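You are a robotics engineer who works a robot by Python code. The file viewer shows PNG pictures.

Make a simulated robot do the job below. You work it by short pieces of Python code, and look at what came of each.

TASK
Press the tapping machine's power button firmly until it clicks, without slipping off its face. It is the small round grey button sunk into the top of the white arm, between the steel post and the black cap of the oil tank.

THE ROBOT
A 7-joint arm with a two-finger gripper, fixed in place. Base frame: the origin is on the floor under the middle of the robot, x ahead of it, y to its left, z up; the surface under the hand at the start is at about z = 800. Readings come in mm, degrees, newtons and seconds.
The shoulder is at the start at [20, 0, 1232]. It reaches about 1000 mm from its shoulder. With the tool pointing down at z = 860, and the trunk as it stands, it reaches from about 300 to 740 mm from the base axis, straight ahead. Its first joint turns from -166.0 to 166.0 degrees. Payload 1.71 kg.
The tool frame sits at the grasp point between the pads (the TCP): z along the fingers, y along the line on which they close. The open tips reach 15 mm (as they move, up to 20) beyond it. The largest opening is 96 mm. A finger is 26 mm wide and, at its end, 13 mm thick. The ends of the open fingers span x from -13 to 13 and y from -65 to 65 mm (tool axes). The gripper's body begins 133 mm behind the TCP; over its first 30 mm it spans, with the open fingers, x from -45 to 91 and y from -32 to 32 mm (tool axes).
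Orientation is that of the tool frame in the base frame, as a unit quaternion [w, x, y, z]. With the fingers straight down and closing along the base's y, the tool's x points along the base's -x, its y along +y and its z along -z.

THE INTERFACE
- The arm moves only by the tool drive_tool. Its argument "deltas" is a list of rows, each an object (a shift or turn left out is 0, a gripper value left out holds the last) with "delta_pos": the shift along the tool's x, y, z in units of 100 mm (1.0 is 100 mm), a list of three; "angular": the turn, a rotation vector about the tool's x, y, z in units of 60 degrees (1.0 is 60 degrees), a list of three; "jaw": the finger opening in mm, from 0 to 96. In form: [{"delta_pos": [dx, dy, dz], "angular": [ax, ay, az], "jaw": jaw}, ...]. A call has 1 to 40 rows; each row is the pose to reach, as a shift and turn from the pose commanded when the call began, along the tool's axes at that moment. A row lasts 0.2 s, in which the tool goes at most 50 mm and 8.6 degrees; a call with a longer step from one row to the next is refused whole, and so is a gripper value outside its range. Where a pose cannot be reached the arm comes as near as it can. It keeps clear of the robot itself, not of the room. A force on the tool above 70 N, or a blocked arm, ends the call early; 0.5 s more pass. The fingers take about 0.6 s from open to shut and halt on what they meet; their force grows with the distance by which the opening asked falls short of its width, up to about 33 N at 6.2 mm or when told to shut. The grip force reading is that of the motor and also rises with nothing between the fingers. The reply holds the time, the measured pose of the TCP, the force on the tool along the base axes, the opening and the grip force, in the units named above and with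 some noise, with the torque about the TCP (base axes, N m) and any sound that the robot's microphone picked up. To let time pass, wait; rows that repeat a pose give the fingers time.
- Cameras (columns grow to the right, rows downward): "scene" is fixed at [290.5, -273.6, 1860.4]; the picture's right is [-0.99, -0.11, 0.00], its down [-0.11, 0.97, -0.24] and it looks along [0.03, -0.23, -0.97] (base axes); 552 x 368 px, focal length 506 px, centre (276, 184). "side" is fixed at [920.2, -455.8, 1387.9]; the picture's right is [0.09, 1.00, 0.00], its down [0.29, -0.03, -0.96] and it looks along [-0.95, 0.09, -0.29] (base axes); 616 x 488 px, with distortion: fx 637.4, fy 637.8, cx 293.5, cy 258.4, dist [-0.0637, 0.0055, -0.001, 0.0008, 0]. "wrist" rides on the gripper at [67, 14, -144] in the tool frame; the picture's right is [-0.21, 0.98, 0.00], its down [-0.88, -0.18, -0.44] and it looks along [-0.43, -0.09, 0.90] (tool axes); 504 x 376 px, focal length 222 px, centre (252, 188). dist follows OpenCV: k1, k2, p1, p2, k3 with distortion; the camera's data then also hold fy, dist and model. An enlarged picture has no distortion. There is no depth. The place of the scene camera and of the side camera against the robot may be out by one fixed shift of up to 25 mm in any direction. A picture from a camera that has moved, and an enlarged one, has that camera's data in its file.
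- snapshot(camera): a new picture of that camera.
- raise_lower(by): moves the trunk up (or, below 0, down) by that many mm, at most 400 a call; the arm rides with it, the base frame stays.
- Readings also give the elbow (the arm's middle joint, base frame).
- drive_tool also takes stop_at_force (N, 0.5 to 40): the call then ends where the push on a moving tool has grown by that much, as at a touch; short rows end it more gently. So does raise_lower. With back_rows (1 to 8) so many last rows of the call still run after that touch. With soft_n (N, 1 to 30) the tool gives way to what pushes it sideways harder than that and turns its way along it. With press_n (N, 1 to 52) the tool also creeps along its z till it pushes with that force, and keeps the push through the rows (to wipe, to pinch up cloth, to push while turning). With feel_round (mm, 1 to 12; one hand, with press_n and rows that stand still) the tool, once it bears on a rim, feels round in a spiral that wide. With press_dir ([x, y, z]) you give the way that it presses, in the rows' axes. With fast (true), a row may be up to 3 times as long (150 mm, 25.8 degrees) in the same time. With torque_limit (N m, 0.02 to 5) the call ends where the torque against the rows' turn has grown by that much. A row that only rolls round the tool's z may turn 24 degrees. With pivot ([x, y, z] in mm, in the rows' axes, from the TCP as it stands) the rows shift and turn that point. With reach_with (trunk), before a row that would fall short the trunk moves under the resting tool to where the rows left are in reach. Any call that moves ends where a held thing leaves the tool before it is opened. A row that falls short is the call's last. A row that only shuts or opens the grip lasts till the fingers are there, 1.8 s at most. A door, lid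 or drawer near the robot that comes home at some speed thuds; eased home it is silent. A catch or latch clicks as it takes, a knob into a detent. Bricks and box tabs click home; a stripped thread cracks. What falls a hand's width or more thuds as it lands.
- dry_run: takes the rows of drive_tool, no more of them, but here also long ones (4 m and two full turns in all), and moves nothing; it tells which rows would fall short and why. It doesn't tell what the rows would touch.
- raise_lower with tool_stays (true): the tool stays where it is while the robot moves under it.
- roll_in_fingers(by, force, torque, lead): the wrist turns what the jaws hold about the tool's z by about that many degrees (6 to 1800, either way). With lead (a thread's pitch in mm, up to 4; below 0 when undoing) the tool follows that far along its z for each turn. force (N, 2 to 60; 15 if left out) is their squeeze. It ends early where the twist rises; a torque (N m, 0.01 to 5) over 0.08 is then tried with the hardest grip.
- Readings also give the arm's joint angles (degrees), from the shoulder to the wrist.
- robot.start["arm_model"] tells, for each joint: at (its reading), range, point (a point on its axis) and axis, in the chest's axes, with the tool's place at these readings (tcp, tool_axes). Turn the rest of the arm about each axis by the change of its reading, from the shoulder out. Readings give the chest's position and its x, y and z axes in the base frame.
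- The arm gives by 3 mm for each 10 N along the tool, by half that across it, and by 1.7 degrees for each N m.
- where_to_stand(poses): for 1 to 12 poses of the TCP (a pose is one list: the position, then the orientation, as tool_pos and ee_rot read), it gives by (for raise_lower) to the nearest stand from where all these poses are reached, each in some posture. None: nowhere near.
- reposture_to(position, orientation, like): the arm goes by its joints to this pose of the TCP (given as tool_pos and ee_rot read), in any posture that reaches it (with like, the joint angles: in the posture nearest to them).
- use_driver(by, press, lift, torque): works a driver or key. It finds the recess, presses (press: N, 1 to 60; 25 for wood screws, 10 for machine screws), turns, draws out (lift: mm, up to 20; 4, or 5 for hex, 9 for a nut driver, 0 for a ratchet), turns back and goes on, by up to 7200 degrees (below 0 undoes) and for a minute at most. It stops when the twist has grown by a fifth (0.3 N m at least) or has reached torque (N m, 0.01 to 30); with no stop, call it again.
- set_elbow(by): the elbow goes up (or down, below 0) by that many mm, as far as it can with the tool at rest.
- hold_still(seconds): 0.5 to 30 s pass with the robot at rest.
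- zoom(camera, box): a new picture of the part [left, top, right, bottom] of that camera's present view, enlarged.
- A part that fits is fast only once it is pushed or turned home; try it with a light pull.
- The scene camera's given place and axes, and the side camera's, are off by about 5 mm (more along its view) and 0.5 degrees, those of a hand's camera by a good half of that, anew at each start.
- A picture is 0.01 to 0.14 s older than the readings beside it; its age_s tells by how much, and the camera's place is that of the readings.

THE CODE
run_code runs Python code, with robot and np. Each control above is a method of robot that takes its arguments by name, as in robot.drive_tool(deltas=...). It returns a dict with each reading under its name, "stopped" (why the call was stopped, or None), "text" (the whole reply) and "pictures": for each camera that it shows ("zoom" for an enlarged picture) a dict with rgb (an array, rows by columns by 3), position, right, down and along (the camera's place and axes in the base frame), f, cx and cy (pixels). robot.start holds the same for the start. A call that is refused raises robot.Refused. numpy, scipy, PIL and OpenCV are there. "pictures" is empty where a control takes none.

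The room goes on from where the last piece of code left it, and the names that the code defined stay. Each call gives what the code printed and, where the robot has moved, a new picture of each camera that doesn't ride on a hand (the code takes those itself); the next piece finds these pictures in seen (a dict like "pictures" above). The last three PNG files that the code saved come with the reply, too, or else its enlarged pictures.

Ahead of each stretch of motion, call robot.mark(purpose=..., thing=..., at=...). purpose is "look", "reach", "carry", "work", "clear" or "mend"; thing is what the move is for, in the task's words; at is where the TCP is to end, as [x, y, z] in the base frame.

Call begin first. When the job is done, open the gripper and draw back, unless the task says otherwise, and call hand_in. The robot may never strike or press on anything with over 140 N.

Request:
begin()

```text
The code runs in /workdir/runs/start0.
time: 0.0
tool_pos: [170.8, -438.1, 1276.4]
ee_rot: [0.0, 0.0, 1.0, -0.001]
contact_force: [-0.2, 0.9, -0.6]
torque: [-0.04, 0.01, -0.02]
finger_gap: 95.9
finger_force: 0.1
joint angles: [72.6, 12.4, -1.7, 97.7, 1.3, 69.5, -74.7]
elbow: [55.4, -118.2, 1616.5]
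trunk travel left (down, up): [-311.0, 75.0]
chest position: [19.9, 0.2, 1232.4]
chest axes: [[0.9999, -0.0003, -0.0165], [0.0003, 1.0, 0.0001], [0.0165, -0.0001, 0.9999]]
at 0 s; pictures: scene, side
```

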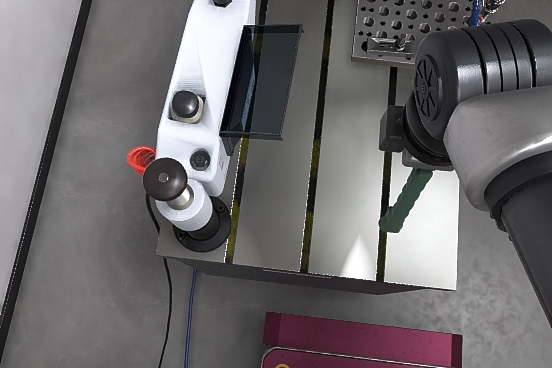

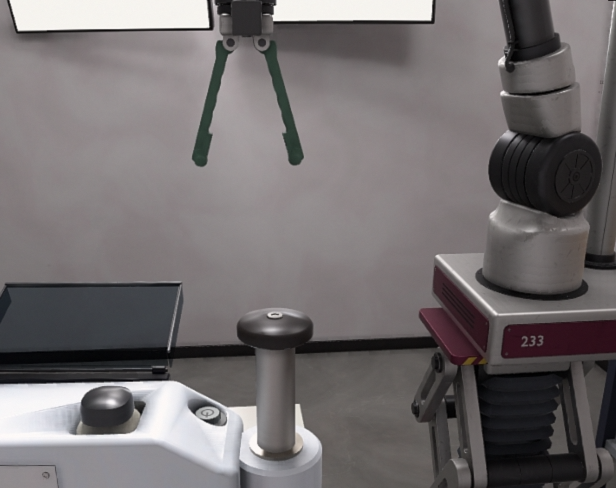

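```python
from PIL import Image
print(robot.start.keys())
print(robot.start['arm_model'])
z1=robot.zoom(camera='scene',box=[160,125,244,181])
z2=robot.zoom(camera='side',box=[160,370,260,450])
z3=robot.snapshot(camera='wrist')
for i,z in enumerate([z1,z2,z3]):
    for k,p in z['pictures'].items():
        print(k,{a:b for a,b in p.items() if a!='rgb'},p['rgb'].shape)
        Image.fromarray(p['rgb']).save(f'a{i}.png')
```

```text
dict_keys(['stopped', 'text', 'time', 'tool_pos', 'ee_rot', 'contact_force', 'torque', 'finger_gap', 'finger_force', 'joint angles', 'elbow', 'trunk travel left (down, up)', 'chest position', 'chest axes', 'pictures', 'arm_model'])
{'at': [72.62, 12.42, -1.67, 97.71, 1.29, 69.5, -74.67], 'range': [[-164.0, 164.0], [-84.0, 118.0], [-147.0, 147.0], [2.0, 147.0], [-164.0, 164.0], [-115.0, 115.0], [-172.0, 172.0]], 'point': [[2.5, 0.1, -168.9], [-0.3, 0.1, 0.5], [5.5, -24.7, 118.5], [29.4, -118.8, 385.9], [60.5, -229.1, 385.4], [119.8, -436.6, 307.4], [122.1, -436.8, 237.5]], 'axis': [[0.0165, -0.0001, -0.9999], [0.9542, 0.2988, 0.0157], [0.0482, -0.2052, 0.9775], [0.9624, 0.2715, 0.0096], [0.2585, -0.9043, -0.3398], [0.964, 0.264, 0.0307], [0.0325, -0.0024, -0.9995]], 'slides': [False, False, False, False, False, False, False], 'tcp': [128.2, -437.2, 50.6], 'tool_axes': [[-0.9995, 0.0005, -0.0325], [0.0006, 1.0, -0.0024], [0.0325, -0.0024, -0.9995]]}
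zoom {'position': array([ 290.5, -273.6, 1860.4]), 'right': array([-0.9935, -0.1139,  0.    ]), 'down': array([-0.1107,  0.9654, -0.2363]), 'along': array([ 0.0269, -0.2347, -0.9717]), 'f': 3322.1, 'cx': 762.3, 'cy': 387.7, 'age_s': 0.028} (368, 552, 3)
zoom {'position': array([ 920.2, -455.8, 1387.9]), 'right': array([0.0893, 0.996 , 0.    ]), 'down': array([ 0.2882, -0.0258, -0.9572]), 'along': array([-0.9534,  0.0855, -0.2893]), 'f': 3813.2, 'cx': 811.7, 'cy': -669.4, 'age_s': 0.032} (488, 616, 3)
wrist {'position': array([ 104.4, -424.2, 1419.9]), 'right': array([ 0.2062,  0.9785, -0.0025]), 'down': array([ 0.8762, -0.1836,  0.4456]), 'along': array([ 0.4356, -0.0941, -0.8953]), 'f': 222.1, 'cx': 252.0, 'cy': 188.0, 'age_s': 0.046} (376, 504, 3)
at 0 s; pictures: a0.png, a1.png, a2.png
```

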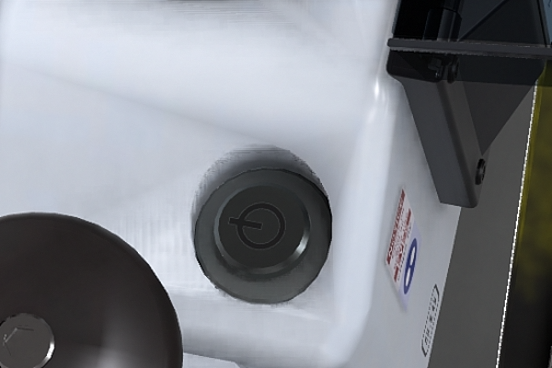

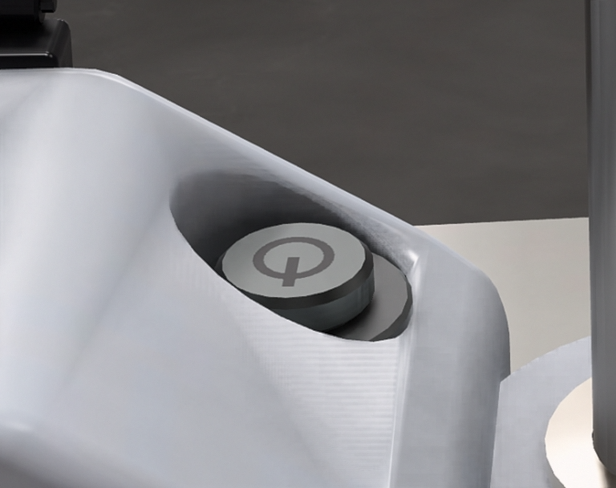

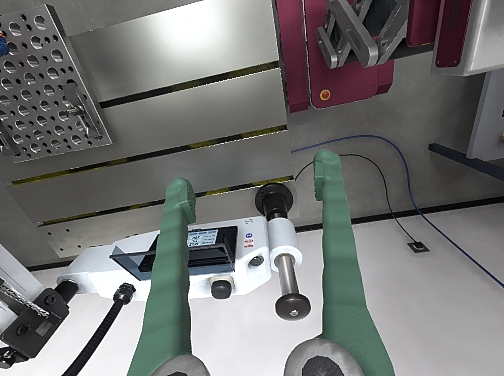

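```python
z4=robot.zoom(camera='wrist',box=[205,235,325,325])
z5=robot.zoom(camera='side',box=[60,290,330,488])
z6=robot.zoom(camera='scene',box=[110,75,290,225])
for i,z in enumerate([z4,z5,z6]):
    for k,p in z['pictures'].items():
        print(k,{a:b for a,b in p.items() if a!='rgb'},p['rgb'].shape)
        Image.fromarray(p['rgb']).save(f'a{i}.png')
def ray(p,u,v):
    d=p['along']+p['right']*(u-p['cx'])/p['f']+p['down']*(v-p['cy'])/p['f']
    return np.array(p['position']),d/np.linalg.norm(d)
def tri(*rs):
    A=np.zeros((3,3));b=np.zeros(3)
    for o,d in rs:
        M=np.eye(3)-np.outer(d,d);A+=M;b+=M@o
    x=np.linalg.solve(A,b)
    return x,[np.round((np.eye(3)-np.outer(d,d))@(x-o),1) for o,d in rs]
def proj(p,x):
    d=np.array(x)-p['position'];z=d@p['along']
    return np.array([p['cx']+p['f']*(d@p['right'])/z,p['cy']+p['f']*(d@p['down'])/z])
P=lambda z:list(z['pictures'].values())[0]
print(tri(ray(P(z1),261,226),ray(P(z2),294,259)))
```

```text
zoom {'position': array([ 104.4, -424.2, 1419.9]), 'right': array([ 0.2062,  0.9785, -0.0025]), 'down': array([ 0.8762, -0.1836,  0.4456]), 'along': array([ 0.4356, -0.0941, -0.8953]), 'f': 927.9, 'cx': 197.7, 'cy': -196.4, 'age_s': 0.046} (376, 504, 3)
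zoom {'position': array([ 920.2, -455.8, 1387.9]), 'right': array([0.0893, 0.996 , 0.    ]), 'down': array([ 0.2882, -0.0258, -0.9572]), 'along': array([-0.9534,  0.0855, -0.2893]), 'f': 1428.7, 'cx': 533.4, 'cy': -53.8, 'age_s': 0.032} (488, 616, 3)
zoom {'position': array([ 290.5, -273.6, 1860.4]), 'right': array([-0.9935, -0.1139,  0.    ]), 'down': array([-0.1107,  0.9654, -0.2363]), 'along': array([ 0.0269, -0.2347, -0.9717]), 'f': 1240.2, 'cx': 462.5, 'cy': 267.4, 'age_s': 0.028} (368, 552, 3)
(array([ 434.02253824, -484.21291899, 1103.64158702]), [array([-0.2, -2. ,  0.5]), array([ 0.2,  2. , -0.5])])
at 0 s; pictures: a0.png, a1.png, a2.png
```

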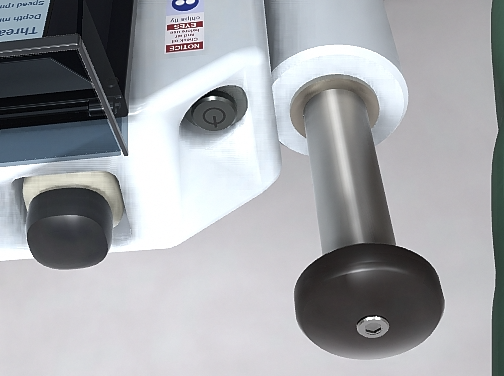

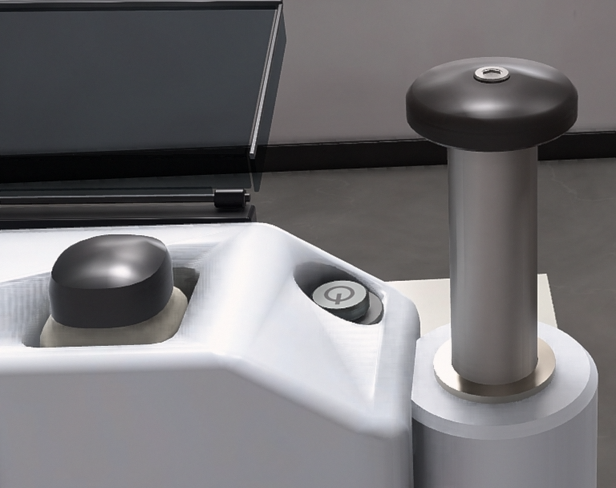

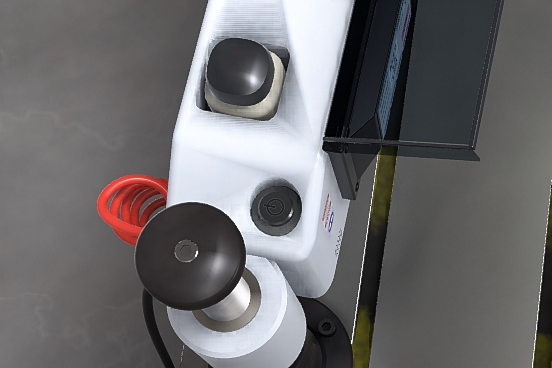

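```python
W,S,C=P(z4),P(z5),P(z6)
print('btn',tri(ray(P(z1),261,226),ray(P(z2),294,259)),tri(ray(P(z1),261,226),ray(P(z2),294,259),ray(W,213,115)))
print('post',tri(ray(C,186,250),ray(S,491,72)),tri(ray(C,186,250),ray(S,491,72),ray(W,372,326)))
print('cap',tri(ray(C,239,67),ray(S,110,257)))
print('glass corner up',tri(ray(C,478,152),ray(S,282,4)))
print('glass corner low',tri(ray(C,325,141),ray(S,249,195)))
x,_=tri(ray(P(z1),261,226),ray(P(z2),294,259));print(proj(W,x))
x,_=tri(ray(C,186,250),ray(S,491,72));print(proj(W,x))
z7=robot.zoom(camera='side',box=[180,90,320,200])
z8=robot.zoom(camera='scene',box=[360,170,450,240])
z9=robot.zoom(camera='wrist',box=[150,120,360,260])
for i,z in enumerate([z7,z8,z9]):
    p=P(z);Image.fromarray(p['rgb']).save(f'a{i}.png')
    print([proj(p,[170.8,-438.1+s*a,1276.4-15]).round(1) for s in(-1,1) for a in (48,61)])
```

```text
btn (array([ 434.02253824, -484.21291899, 1103.64158702]), [array([-0.2, -2. ,  0.5]), array([ 0.2,  2. , -0.5])]) (array([ 429.37592759, -485.18757232, 1097.26265127]), [array([-5.8, -1.6, -0.7]), array([ 1.8,  1.4, -3.2]), array([4. , 0.1, 3.9])])
post (array([ 460.0856511 , -427.15128528, 1202.68079515]), [array([-0.3, -2.1,  0.4]), array([ 0.3,  2.1, -0.4])]) (array([ 455.40935553, -428.11292729, 1195.28481522]), [array([-6.4, -1.7, -1.3]), array([ 2.1,  0.8, -5.2]), array([4.3, 1. , 6.5])])
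cap (array([ 463.52824701, -561.34622347, 1139.53175703]), [array([ 0. , -1.6,  0.7]), array([-0. ,  1.6, -0.7])])
glass corner up (array([ 308.28906341, -511.10448618, 1177.30062885]), [array([-0.1, -2.7,  0.9]), array([ 0.1,  2.7, -0.9])])
glass corner low (array([ 404.48267215, -520.69114218, 1132.29171813]), [array([-0. , -0.8,  0.3]), array([ 0. ,  0.8, -0.3])])
[219.23806803 144.62548691]
[386.09123384 375.1631824 ]
[array([137.9, 391.2]), array([ 89.1, 391.9]), array([494.3, 385.9]), array([542. , 385.2])]
[array([ 202.8, -139.3]), array([ 206.1, -191. ]), array([177.4, 259.2]), array([173.8, 315.4])]
[array([104.6, 179.9]), array([ 67.4, 187.1]), array([395.7, 123.7]), array([437.6, 115.6])]
at 0 s; pictures: a0.png, a1.png, a2.png
```

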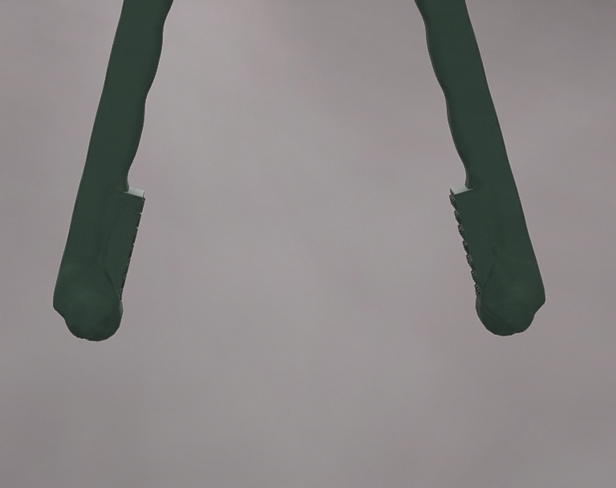

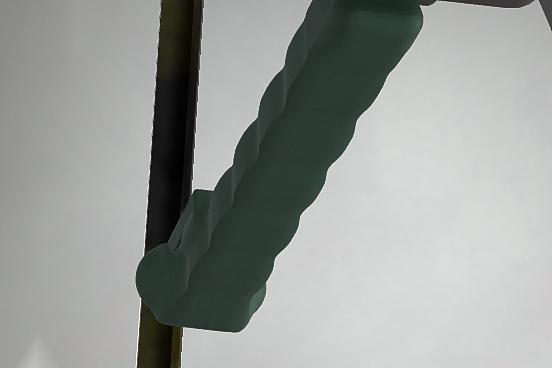

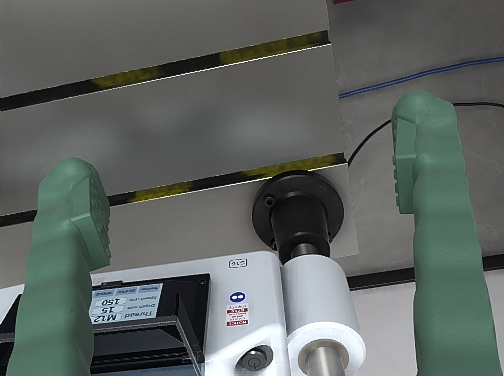

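```python
t,_=tri(ray(P(z7),505,308),ray(P(z8),201,285));print(t,_)
print('true approx',[170.8,-438.1+55,1276.4-8])
B0,_=tri(ray(P(z1),261,226),ray(P(z2),294,259))
# rim heights from side view
o,d=ray(P(z2),294,259); Bs=o+d*((B0-o)@d)
def cyl(p,u,v,c,r):
    o,d=ray(p,u,v);e=(o-c)[:2];a=d[:2]@d[:2];b=2*e@d[:2];cc=e@e-r*r
    D=max(b*b-4*a*cc,0)
    return [(o+d*(-b+s*np.sqrt(D))/(2*a)-c).round(1) for s in(-1,1)]
for uv in [(169,203),(185,175),(230,171),(294,190),(350,222),(400,268),(412,300),(395,335),(360,341),(294,322),(230,284),(190,245)]:
    print(uv,cyl(P(z2),*uv,Bs,17.2))
def plane(p,u,v,z):
    o,d=ray(p,u,v);return o+d*(z-o[2])/d[2]
for uv in [(222,263),(365,255),(294,222),(294,297)]:
    print('face',(plane(P(z2),*uv,Bs[2])-Bs).round(1))
o,d=ray(P(z1),261,226); Bc=o+d*((B0-o)@d)
for uv in [(218,226),(304,226),(261,184),(261,268)]:
    print('face',(plane(P(z1),*uv,Bc[2])-Bc).round(1))
za=robot.zoom(camera='wrist',box=[290,140,374,203]);Image.fromarray(P(za)['rgb']).save('a0.png')
zb=robot.zoom(camera='wrist',box=[140,168,224,231]);Image.fromarray(P(zb)['rgb']).save('a1.png')
zc=robot.zoom(camera='wrist',box=[226,239,286,284]);Image.fromarray(P(zc)['rgb']).save('a2.png')
```

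```text
[ 168.8092398  -384.04422819 1281.5317503 ] [array([ 0.4,  2.9, -0.6]), array([-0.4, -2.9,  0.6])]
true approx [170.8, -383.1, 1268.4]
(169, 203) [array([  3.8, -16.8,  12. ]), array([ -0.5, -17.2,   9.6])]
(185, 175) [array([ 10.3, -13.7,  19.9]), array([ -7.6, -15.4,   9.9])]
(230, 171) [array([15.6, -7.2, 23.1]), array([-14.3,  -9.5,   6.5])]
(294, 190) [array([17.1,  1.5, 20.6]), array([-17.2,  -0.6,   1.4])]
(350, 222) [array([14.8,  8.8, 14. ]), array([-15.5,   7.4,  -3.4])]
(400, 268) [array([ 8. , 15.2,  2.5]), array([-9. , 14.7, -7.5])]
(412, 300) [array([ 4.4, 16.6, -4.9]), array([ -5.3,  16.3, -10.7])]
(395, 335) [array([ 9.7, 14.2, -7.2]), array([-10.6,  13.5, -19.5])]
(360, 341) [array([14.3,  9.5, -5. ]), array([-15.1,   8.2, -23. ])]
(294, 322) [array([17.2,  0.7,  0.2]), array([-17.1,  -1.5, -20.5])]
(230, 284) [array([15.3, -7.9,  5.5]), array([-13.8, -10.3, -11.7])]
(190, 245) [array([ 10.6, -13.5,   9.1]), array([ -7.9, -15.3,  -1.6])]
face [  0.2 -10.2   0. ]
face [-0.2 10.   0. ]
face [-10.4  -0.4   0. ]
face [10.3  0.4  0. ]
face [10.1  1.2  0. ]
face [-10.1  -1.2   0. ]
face [  1.6 -10.3   0. ]
face [-1.5 10.2  0. ]
at 0 s; pictures: a0.png, a1.png, a2.png
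```

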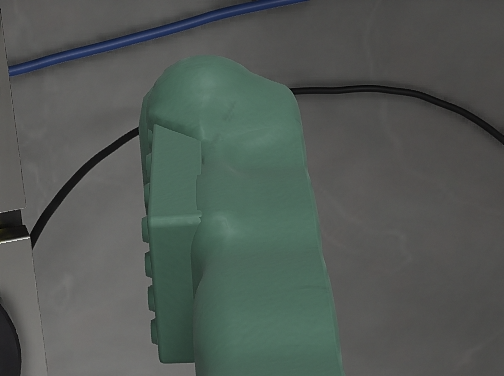

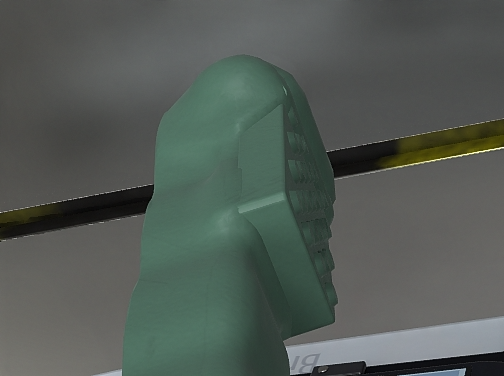

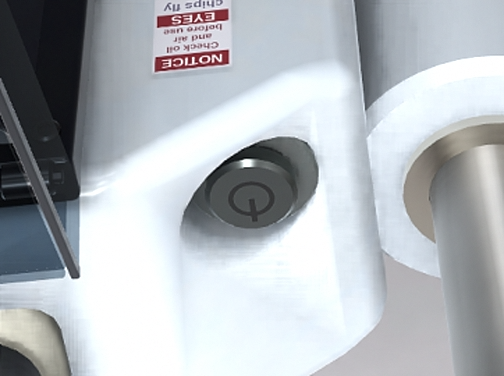

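```python
from scipy.spatial.transform import Rotation as Rot
def q2R(q): return Rot.from_quat([q[1],q[2],q[3],q[0]])
cp=np.array(robot.start['tool_pos'],float); cR=q2R(robot.start['ee_rot'])
def mkrows(poses):
    rows=[]
    for p,R,j in poses:
        r={'delta_pos':(cR.inv().apply(np.array(p)-cp)/100).tolist(),'angular':(np.degrees((cR.inv()*R).as_rotvec())/60).tolist()}
        if j is not None:r['jaw']=float(j)
        rows.append(r)
    return rows
Rg=Rot.from_matrix(np.array([[0,-1,0],[-1,0,0],[0,0,-1]],float).T)
H=np.array([404.5,-484,1147.])
c1=np.array([300,-462,1276.]);c2=np.array([404.5,-484,1250.])
N=16;poses=[]
rv=(cR.inv()*Rg).as_rotvec()
sm=lambda t:(lambda s:s*s*(3-2*s))(min(max(t,0),1))
for i in range(1,N+1):
    t=i/N;s=sm(t)
    p=(1-s)**3*cp+3*(1-s)**2*s*c1+3*(1-s)*s*s*c2+s**3*H
    a=0.5*sm(i/14)+0.5*min(i/14,1)
    poses.append((p,cR*Rot.from_rotvec(rv*a),96-56*min(i/8,1)))
rows=mkrows(poses)
for p,R,j in poses:print(p.round(),np.degrees((cR.inv()*R).magnitude()).round(1),j)
print(robot.dry_run(deltas=rows)['text'])
print(robot.dry_run(deltas=mkrows(poses+[(H-[0,0,60],Rg,40)]))['text'])
```

```text
[ 175. -439. 1276.] 3.9 89.0
[ 187. -441. 1276.] 8.9 82.0
[ 206. -445. 1276.] 15.0 75.0
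[ 229. -449. 1274.] 21.8 68.0
[ 256. -454. 1271.] 29.2 61.0
[ 283. -460. 1267.] 37.0 54.0
[ 311. -465. 1260.] 45.0 47.0
[ 336. -470. 1250.] 53.0 40.0
[ 358. -474. 1238.] 60.8 40
[ 376. -478. 1223.] 68.2 40
[ 389. -481. 1207.] 75.0 40
[ 397. -482. 1190.] 81.1 40
[ 402. -483. 1174.] 86.1 40
[ 404. -484. 1160.] 90.0 40
[ 404. -484. 1150.] 90.0 40
[ 404. -484. 1147.] 90.0 40
every row is in reach
every row is in reach
at 0 s; pictures: scene, side
```

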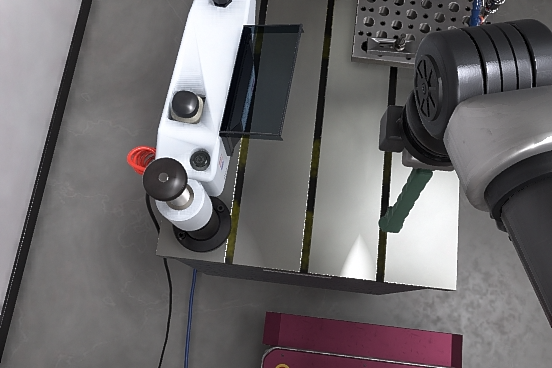

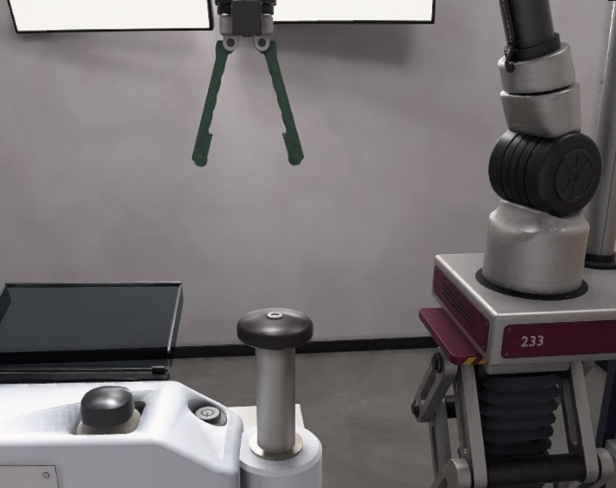

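```python
robot.mark(purpose='reach',thing="tapping machine's power button",at=H.tolist())
r=robot.drive_tool(deltas=rows);print(r['text'])
cp=H.copy();cR=Rg
w1=robot.snapshot(camera='wrist');s1=robot.zoom(camera='side',box=[130,320,290,447])
pw=proj(P(w1),[432,-484,1090]);print(pw)
w2=robot.zoom(camera='wrist',box=[170,80,310,185])
for i,z in enumerate([w1,s1,w2]):Image.fromarray(P(z)['rgb']).save(f'a{i}.png')
print(proj(P(w2),[432,-484,1090]))
```

```text
time: 4.3
tool_pos: [400.3, -483.5, 1148.9]
ee_rot: [-0.001, -0.706, 0.708, 0.0]
contact_force: [-0.3, -0.5, 0.4]
torque: [0.0, 0.0, -0.01]
finger_gap: 39.6
finger_force: 0.0
joint angles: [64.3, 39.5, 18.4, 77.2, -12.1, 64.6, -134.7]
elbow: [154.1, -251.2, 1519.4]
joints allow a turn about the tool's z of: [350.0, -60.0]
trunk travel left (down, up): [-311.0, 75.0]
chest position: [19.9, 0.2, 1232.4]
chest axes: [[0.9999, -0.0002, -0.0164], [0.0002, 1.0, 0.0], [0.0164, 0.0, 0.9999]]
[220.69099054 163.6293466 ]
[182.88808995 299.43309029]
at 4 s; pictures: scene, side, a0.png, a1.png, a2.png
```

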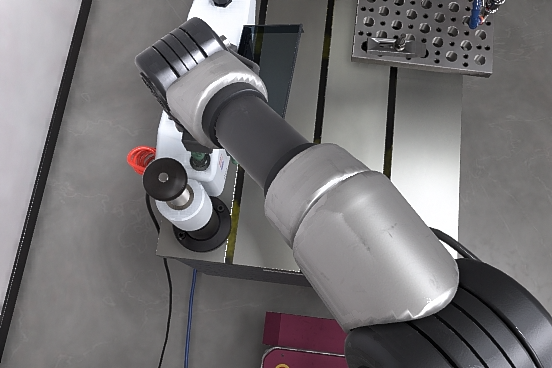

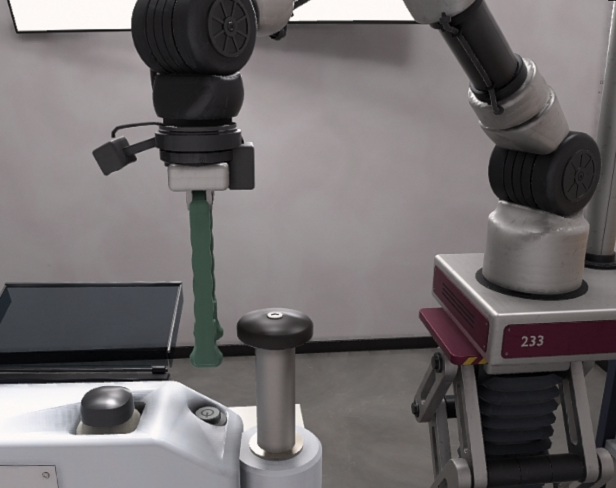

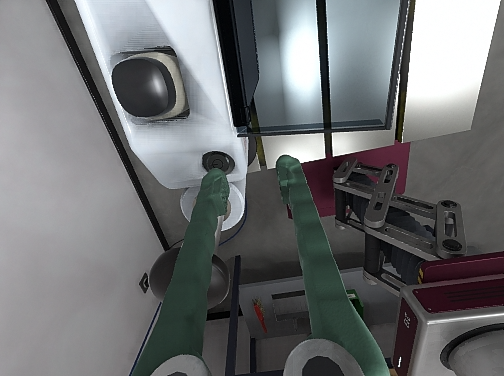

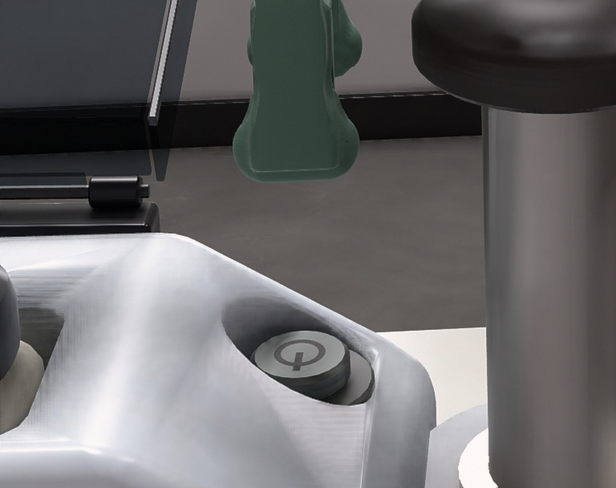

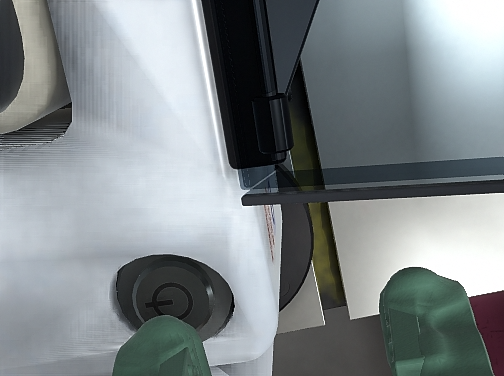

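```python
print(w2['text'])
print({a:b for a,b in P(w2).items() if a!='rgb'})
print('2 wrist views',tri(ray(P(zc),250,198),ray(P(w2),172,301)))
for z in (1086,1090,1094):print(plane(P(w2),172,301,z))
c1_=robot.zoom(camera='scene',box=[160,125,244,181])
w3=robot.zoom(camera='wrist',box=[190,135,310,225])
s2=robot.zoom(camera='side',box=[150,335,270,430])
for i,z in enumerate([c1_,w3,s2]):Image.fromarray(P(z)['rgb']).save(f'a{i}.png')
T=np.array(r['tool_pos'])
for sx in(1,-1):
  for dy in(-6,6):
    q=T+[sx*27,dy,-11]
    print(q,proj(P(w3),q).round(1),proj(P(s2),q+[-2,-1,13]).round(1))
print(tri(ray(P(w2),172,301),ray(P(z2),294,259)))
```

```text
3.58 times; it has an f, cx and cy of its own
{'position': array([ 387. , -550.4, 1292.8]), 'right': array([-9.779e-01,  2.088e-01,  6.000e-04]), 'down': array([0.1873, 0.8759, 0.4445]), 'along': array([ 0.0923,  0.4349, -0.8957]), 'f': 795.3, 'cx': 295.0, 'cy': 386.7, 'age_s': 0.03}
2 wrist views (array([ 434.47939946, -484.96819642, 1086.52649994]), [array([1.1, 1.7, 0.8]), array([-1.1, -1.7, -0.8])])
[ 435.94646011 -482.85639977 1086.        ]
[ 434.99972007 -484.16285239 1090.        ]
[ 434.05298002 -485.469305   1094.        ]
[ 427.3 -489.5 1137.9] [113.3 177.7] [261.5 122.8]
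[ 427.3 -477.5 1137.9] [131. 235.] [333.9 120. ]
[ 373.3 -489.5 1137.9] [407.7 119.1] [276.4  -7. ]
[ 373.3 -477.5 1137.9] [416.9 179.9] [342.4  -9.3]
(array([ 431.8642363 , -487.28194106, 1102.63238828]), [array([-0.2,  0.9,  0.3]), array([ 0.2, -0.9, -0.3])])
at 4 s; pictures: a0.png, a1.png, a2.png
```

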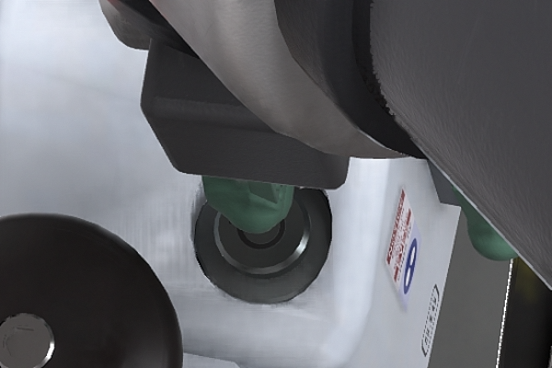

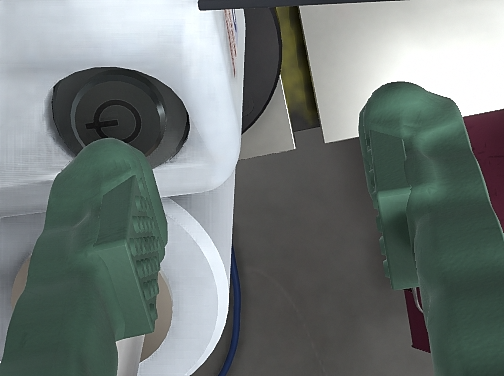

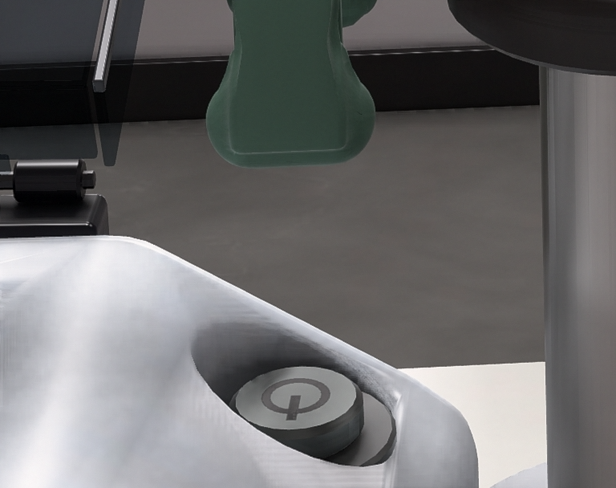

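```python
e,res=tri(ray(P(c1_),256,201),ray(P(s2),333,122));print(e,res,e-B0)
# middle of the tip in the side view
o,d=ray(P(s2),291.5,122);m=o+d*(e[0]-o[0])/d[0];print('mid',m-Bs)
# wrist: -y end of both tips
for uv in [(112,179),(403,123)]:print(plane(P(w3),*uv,1137.9))
print(plane(P(w3),117,121,1090))
sn=robot.snapshot(camera='wrist');print(sn['text'],P(sn)['position'])
```

```text
[ 427.06153752 -476.69530303 1150.83823535] [array([-0.2, -1.9,  0.5]), array([ 0.2,  1.9, -0.5])] [-6.96100072  7.51761596 47.19664833]
mid [-6.78353208  0.80706348 47.54926341]
[ 427.60373014 -489.27872254 1137.9       ]
[ 374.20925871 -488.93213914 1137.9       ]
[ 434.94747331 -484.2548782  1090.        ]
taken [ 387.  -550.4 1292.8]
at 4 s; pictures: none, as the robot has not moved
```

```python
D=np.array([6.0,0.2,-28.])
poses=[(cp+np.array([D[0]*min(1,i/3),D[1]*min(1,i/3),D[2]*s]),cR,None) for i,s in zip(range(1,5),(0.2,0.55,0.85,1))]
robot.mark(purpose='reach',thing="tapping machine's power button",at=(T+D).tolist())
r=robot.drive_tool(deltas=mkrows(poses));print(r['text']);cp=cp+D
c2_=robot.zoom(camera='scene',box=[160,125,244,181])
w4=robot.zoom(camera='wrist',box=[190,135,310,225])
s3=robot.zoom(camera='side',box=[150,345,270,440])
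for i,z in enumerate([c2_,w4,s3]):Image.fromarray(P(z)['rgb']).save(f'a{i}.png')
print(proj(P(w4),[434.8,-484.3,1090.5]))
```

```text
time: 5.7
tool_pos: [407.8, -483.4, 1119.1]
ee_rot: [-0.001, -0.706, 0.708, 0.0]
contact_force: [-0.1, 0.6, 0.2]
torque: [-0.01, -0.01, -0.01]
finger_gap: 39.6
finger_force: 0.0
joint angles: [63.4, 41.8, 18.0, 78.1, -12.8, 61.7, -133.6]
elbow: [166.1, -258.7, 1507.1]
joints allow a turn about the tool's z of: [350.0, -60.0]
trunk travel left (down, up): [-311.0, 75.0]
chest position: [20.1, 0.1, 1232.4]
chest axes: [[0.9999, -0.0002, -0.0167], [0.0002, 1.0, 0.0001], [0.0167, -0.0001, 0.9999]]
[135.87739855 164.62358882]
at 6 s; pictures: scene, side, a0.png, a1.png, a2.png
```

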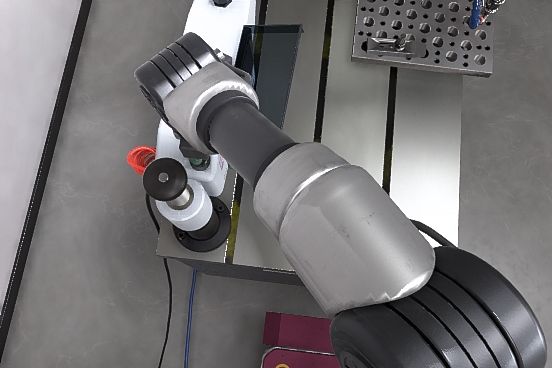

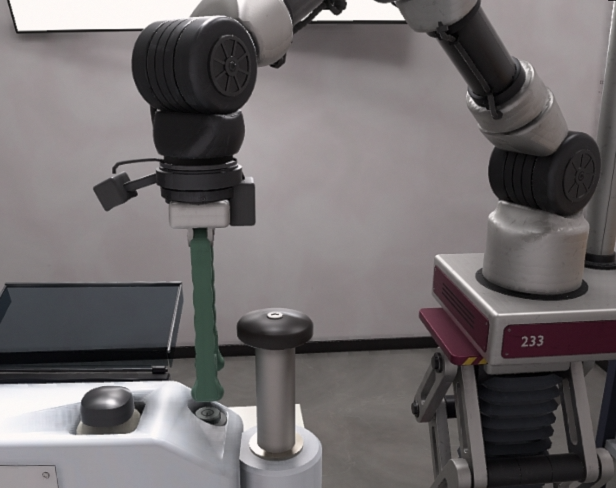

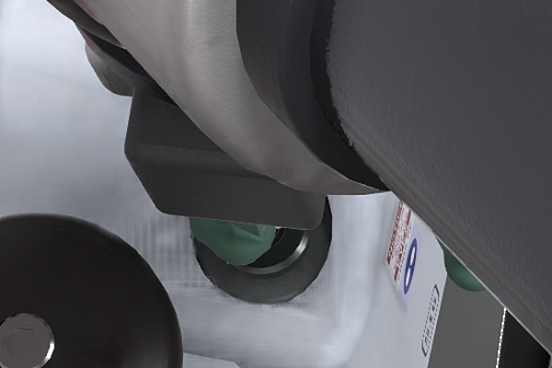

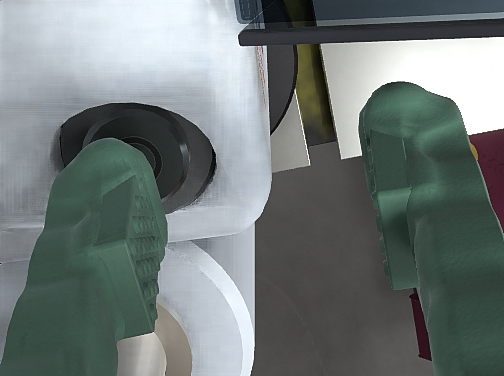

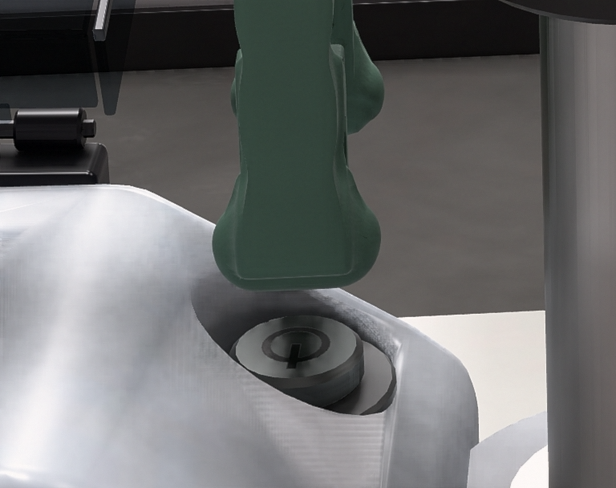

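```python
zs=[3,6,8.5,10.5]+list(np.arange(11.7,22.6,1.2))
poses=[(cp+np.array([-1.2*min(1,z/6),0.4*min(1,z/6),-z]),cR,None) for z in zs]
robot.mark(purpose='work',thing="tapping machine's power button",at=[406.6,-483,1104.5])
r=robot.drive_tool(deltas=mkrows(poses),stop_at_force=18);print(r['text'])
w5=robot.zoom(camera='wrist',box=[190,135,310,225])
s4=robot.zoom(camera='side',box=[150,345,270,440])
for i,z in enumerate([w5,s4]):Image.fromarray(P(z)['rgb']).save(f'b{i}.png')
```

```text
time: 8.7
tool_pos: [408.0, -482.5, 1104.7]
ee_rot: [0.001, -0.707, 0.707, -0.002]
contact_force: [-2.4, 0.9, 9.9]
torque: [0.01, -0.21, -0.01]
finger_gap: 39.3
finger_force: 0.1
joint angles: [63.6, 42.7, 17.9, 79.5, -13.1, 59.1, -133.5]
elbow: [162.1, -264.5, 1503.9]
joints allow a turn about the tool's z of: [350.0, -60.0]
trunk travel left (down, up): [-311.0, 75.0]
chest position: [19.2, 0.5, 1230.4]
chest axes: [[0.9999, 0.0, -0.0158], [-0.0001, 1.0, -0.0006], [0.0158, 0.0006, 0.9999]]
heard: click
at 9 s; pictures: scene, side, b0.png, b1.png
```

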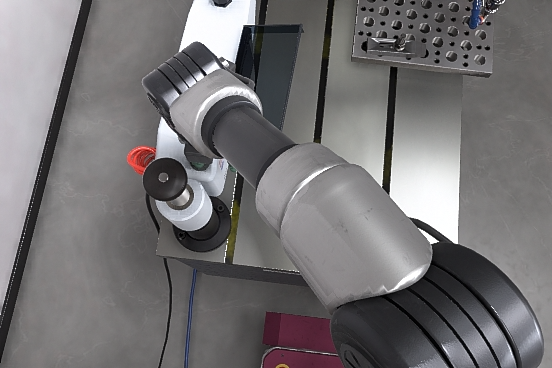

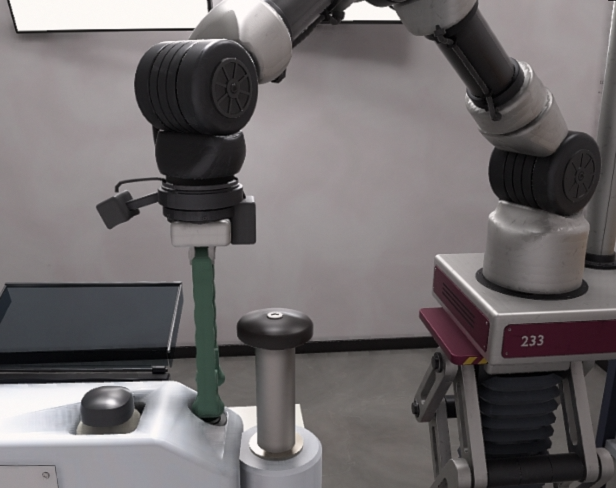

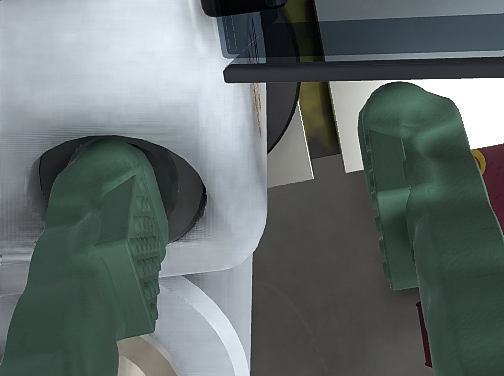

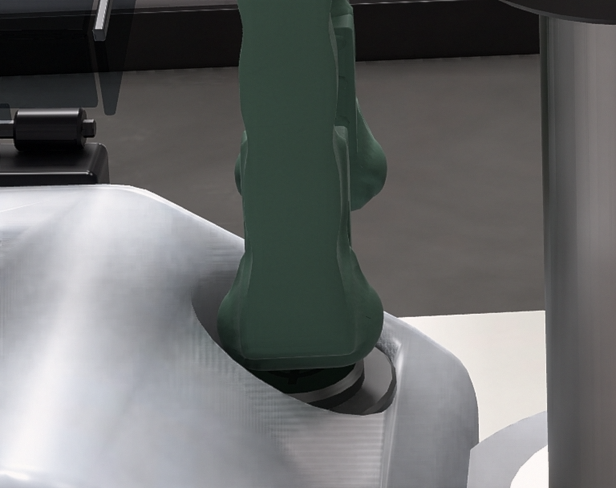

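```python
cp=poses[-1][0].copy()
offs=[(0,0,5),(0,0,13),(0,0,26),(0,0,45),(-2,0,68),(-7,1,92),(-15,2,114),(-25,4,132),(-34,6,144),(-40,7,150),(-41,7,151)]
jaws=[None]*5+[52,68,84,96,96,96]
poses=[(cp+np.array(o),cR,j) for o,j in zip(offs,jaws)]
robot.mark(purpose='clear',thing="tapping machine's power button",at=poses[-1][0].tolist())
r=robot.drive_tool(deltas=mkrows(poses));print(r['text']);cp=poses[-1][0].copy()
w6=robot.snapshot(camera='wrist')
s5=robot.zoom(camera='side',box=[160,370,260,450])
w7=robot.zoom(camera='wrist',box=[140,80,340,230])
for i,z in enumerate([w6,s5,w7]):Image.fromarray(P(z)['rgb']).save(f'c{i}.png')
```

```text
time: 11.3
tool_pos: [365.9, -472.8, 1247.4]
ee_rot: [-0.001, -0.705, 0.709, 0.001]
contact_force: [0.3, 0.4, 0.7]
torque: [-0.02, 0.02, 0.01]
finger_gap: 96.0
finger_force: 0.1
joint angles: [67.5, 31.5, 19.2, 74.2, -9.6, 75.5, -138.4]
elbow: [121.5, -219.0, 1556.4]
joints allow a turn about the tool's z of: [350.0, -40.0]
trunk travel left (down, up): [-311.0, 75.0]
chest position: [20.3, 0.3, 1231.6]
chest axes: [[0.9999, 0.0001, -0.0165], [-0.0001, 1.0, 0.0], [0.0165, 0.0, 0.9999]]
at 11 s; pictures: scene, side, c0.png, c1.png, c2.png
```

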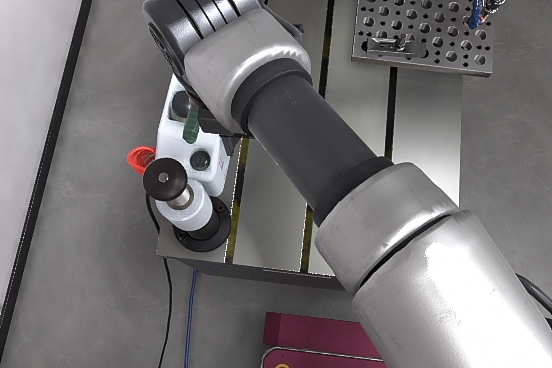

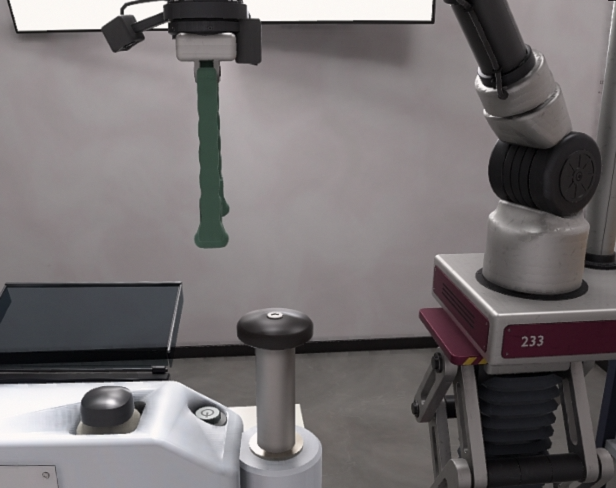

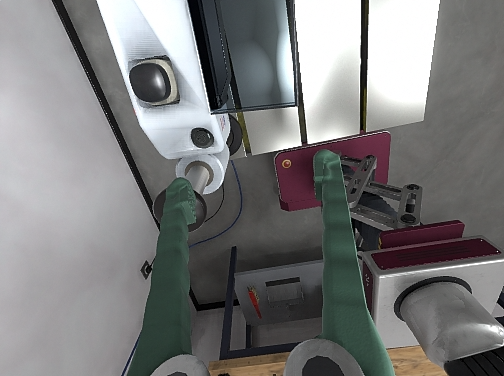

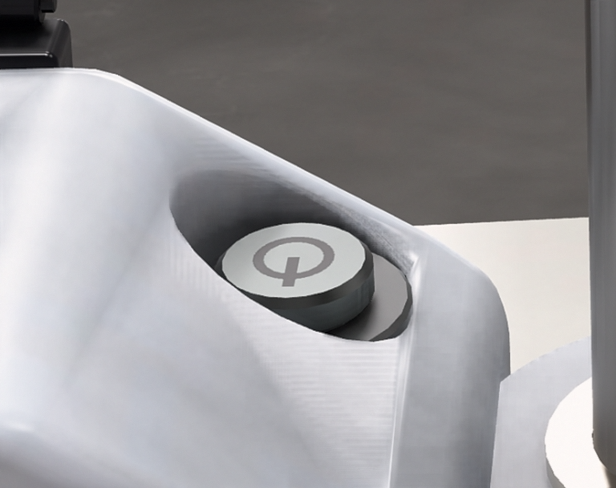

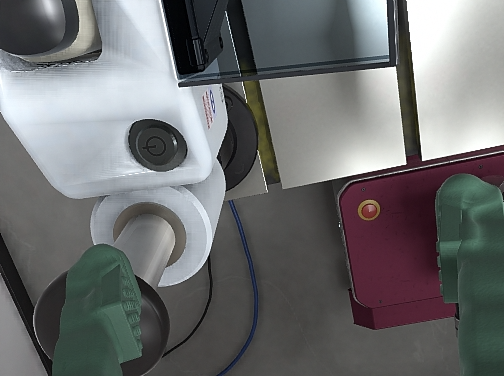

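Request:
hand_in()

```text
Handed in.
```

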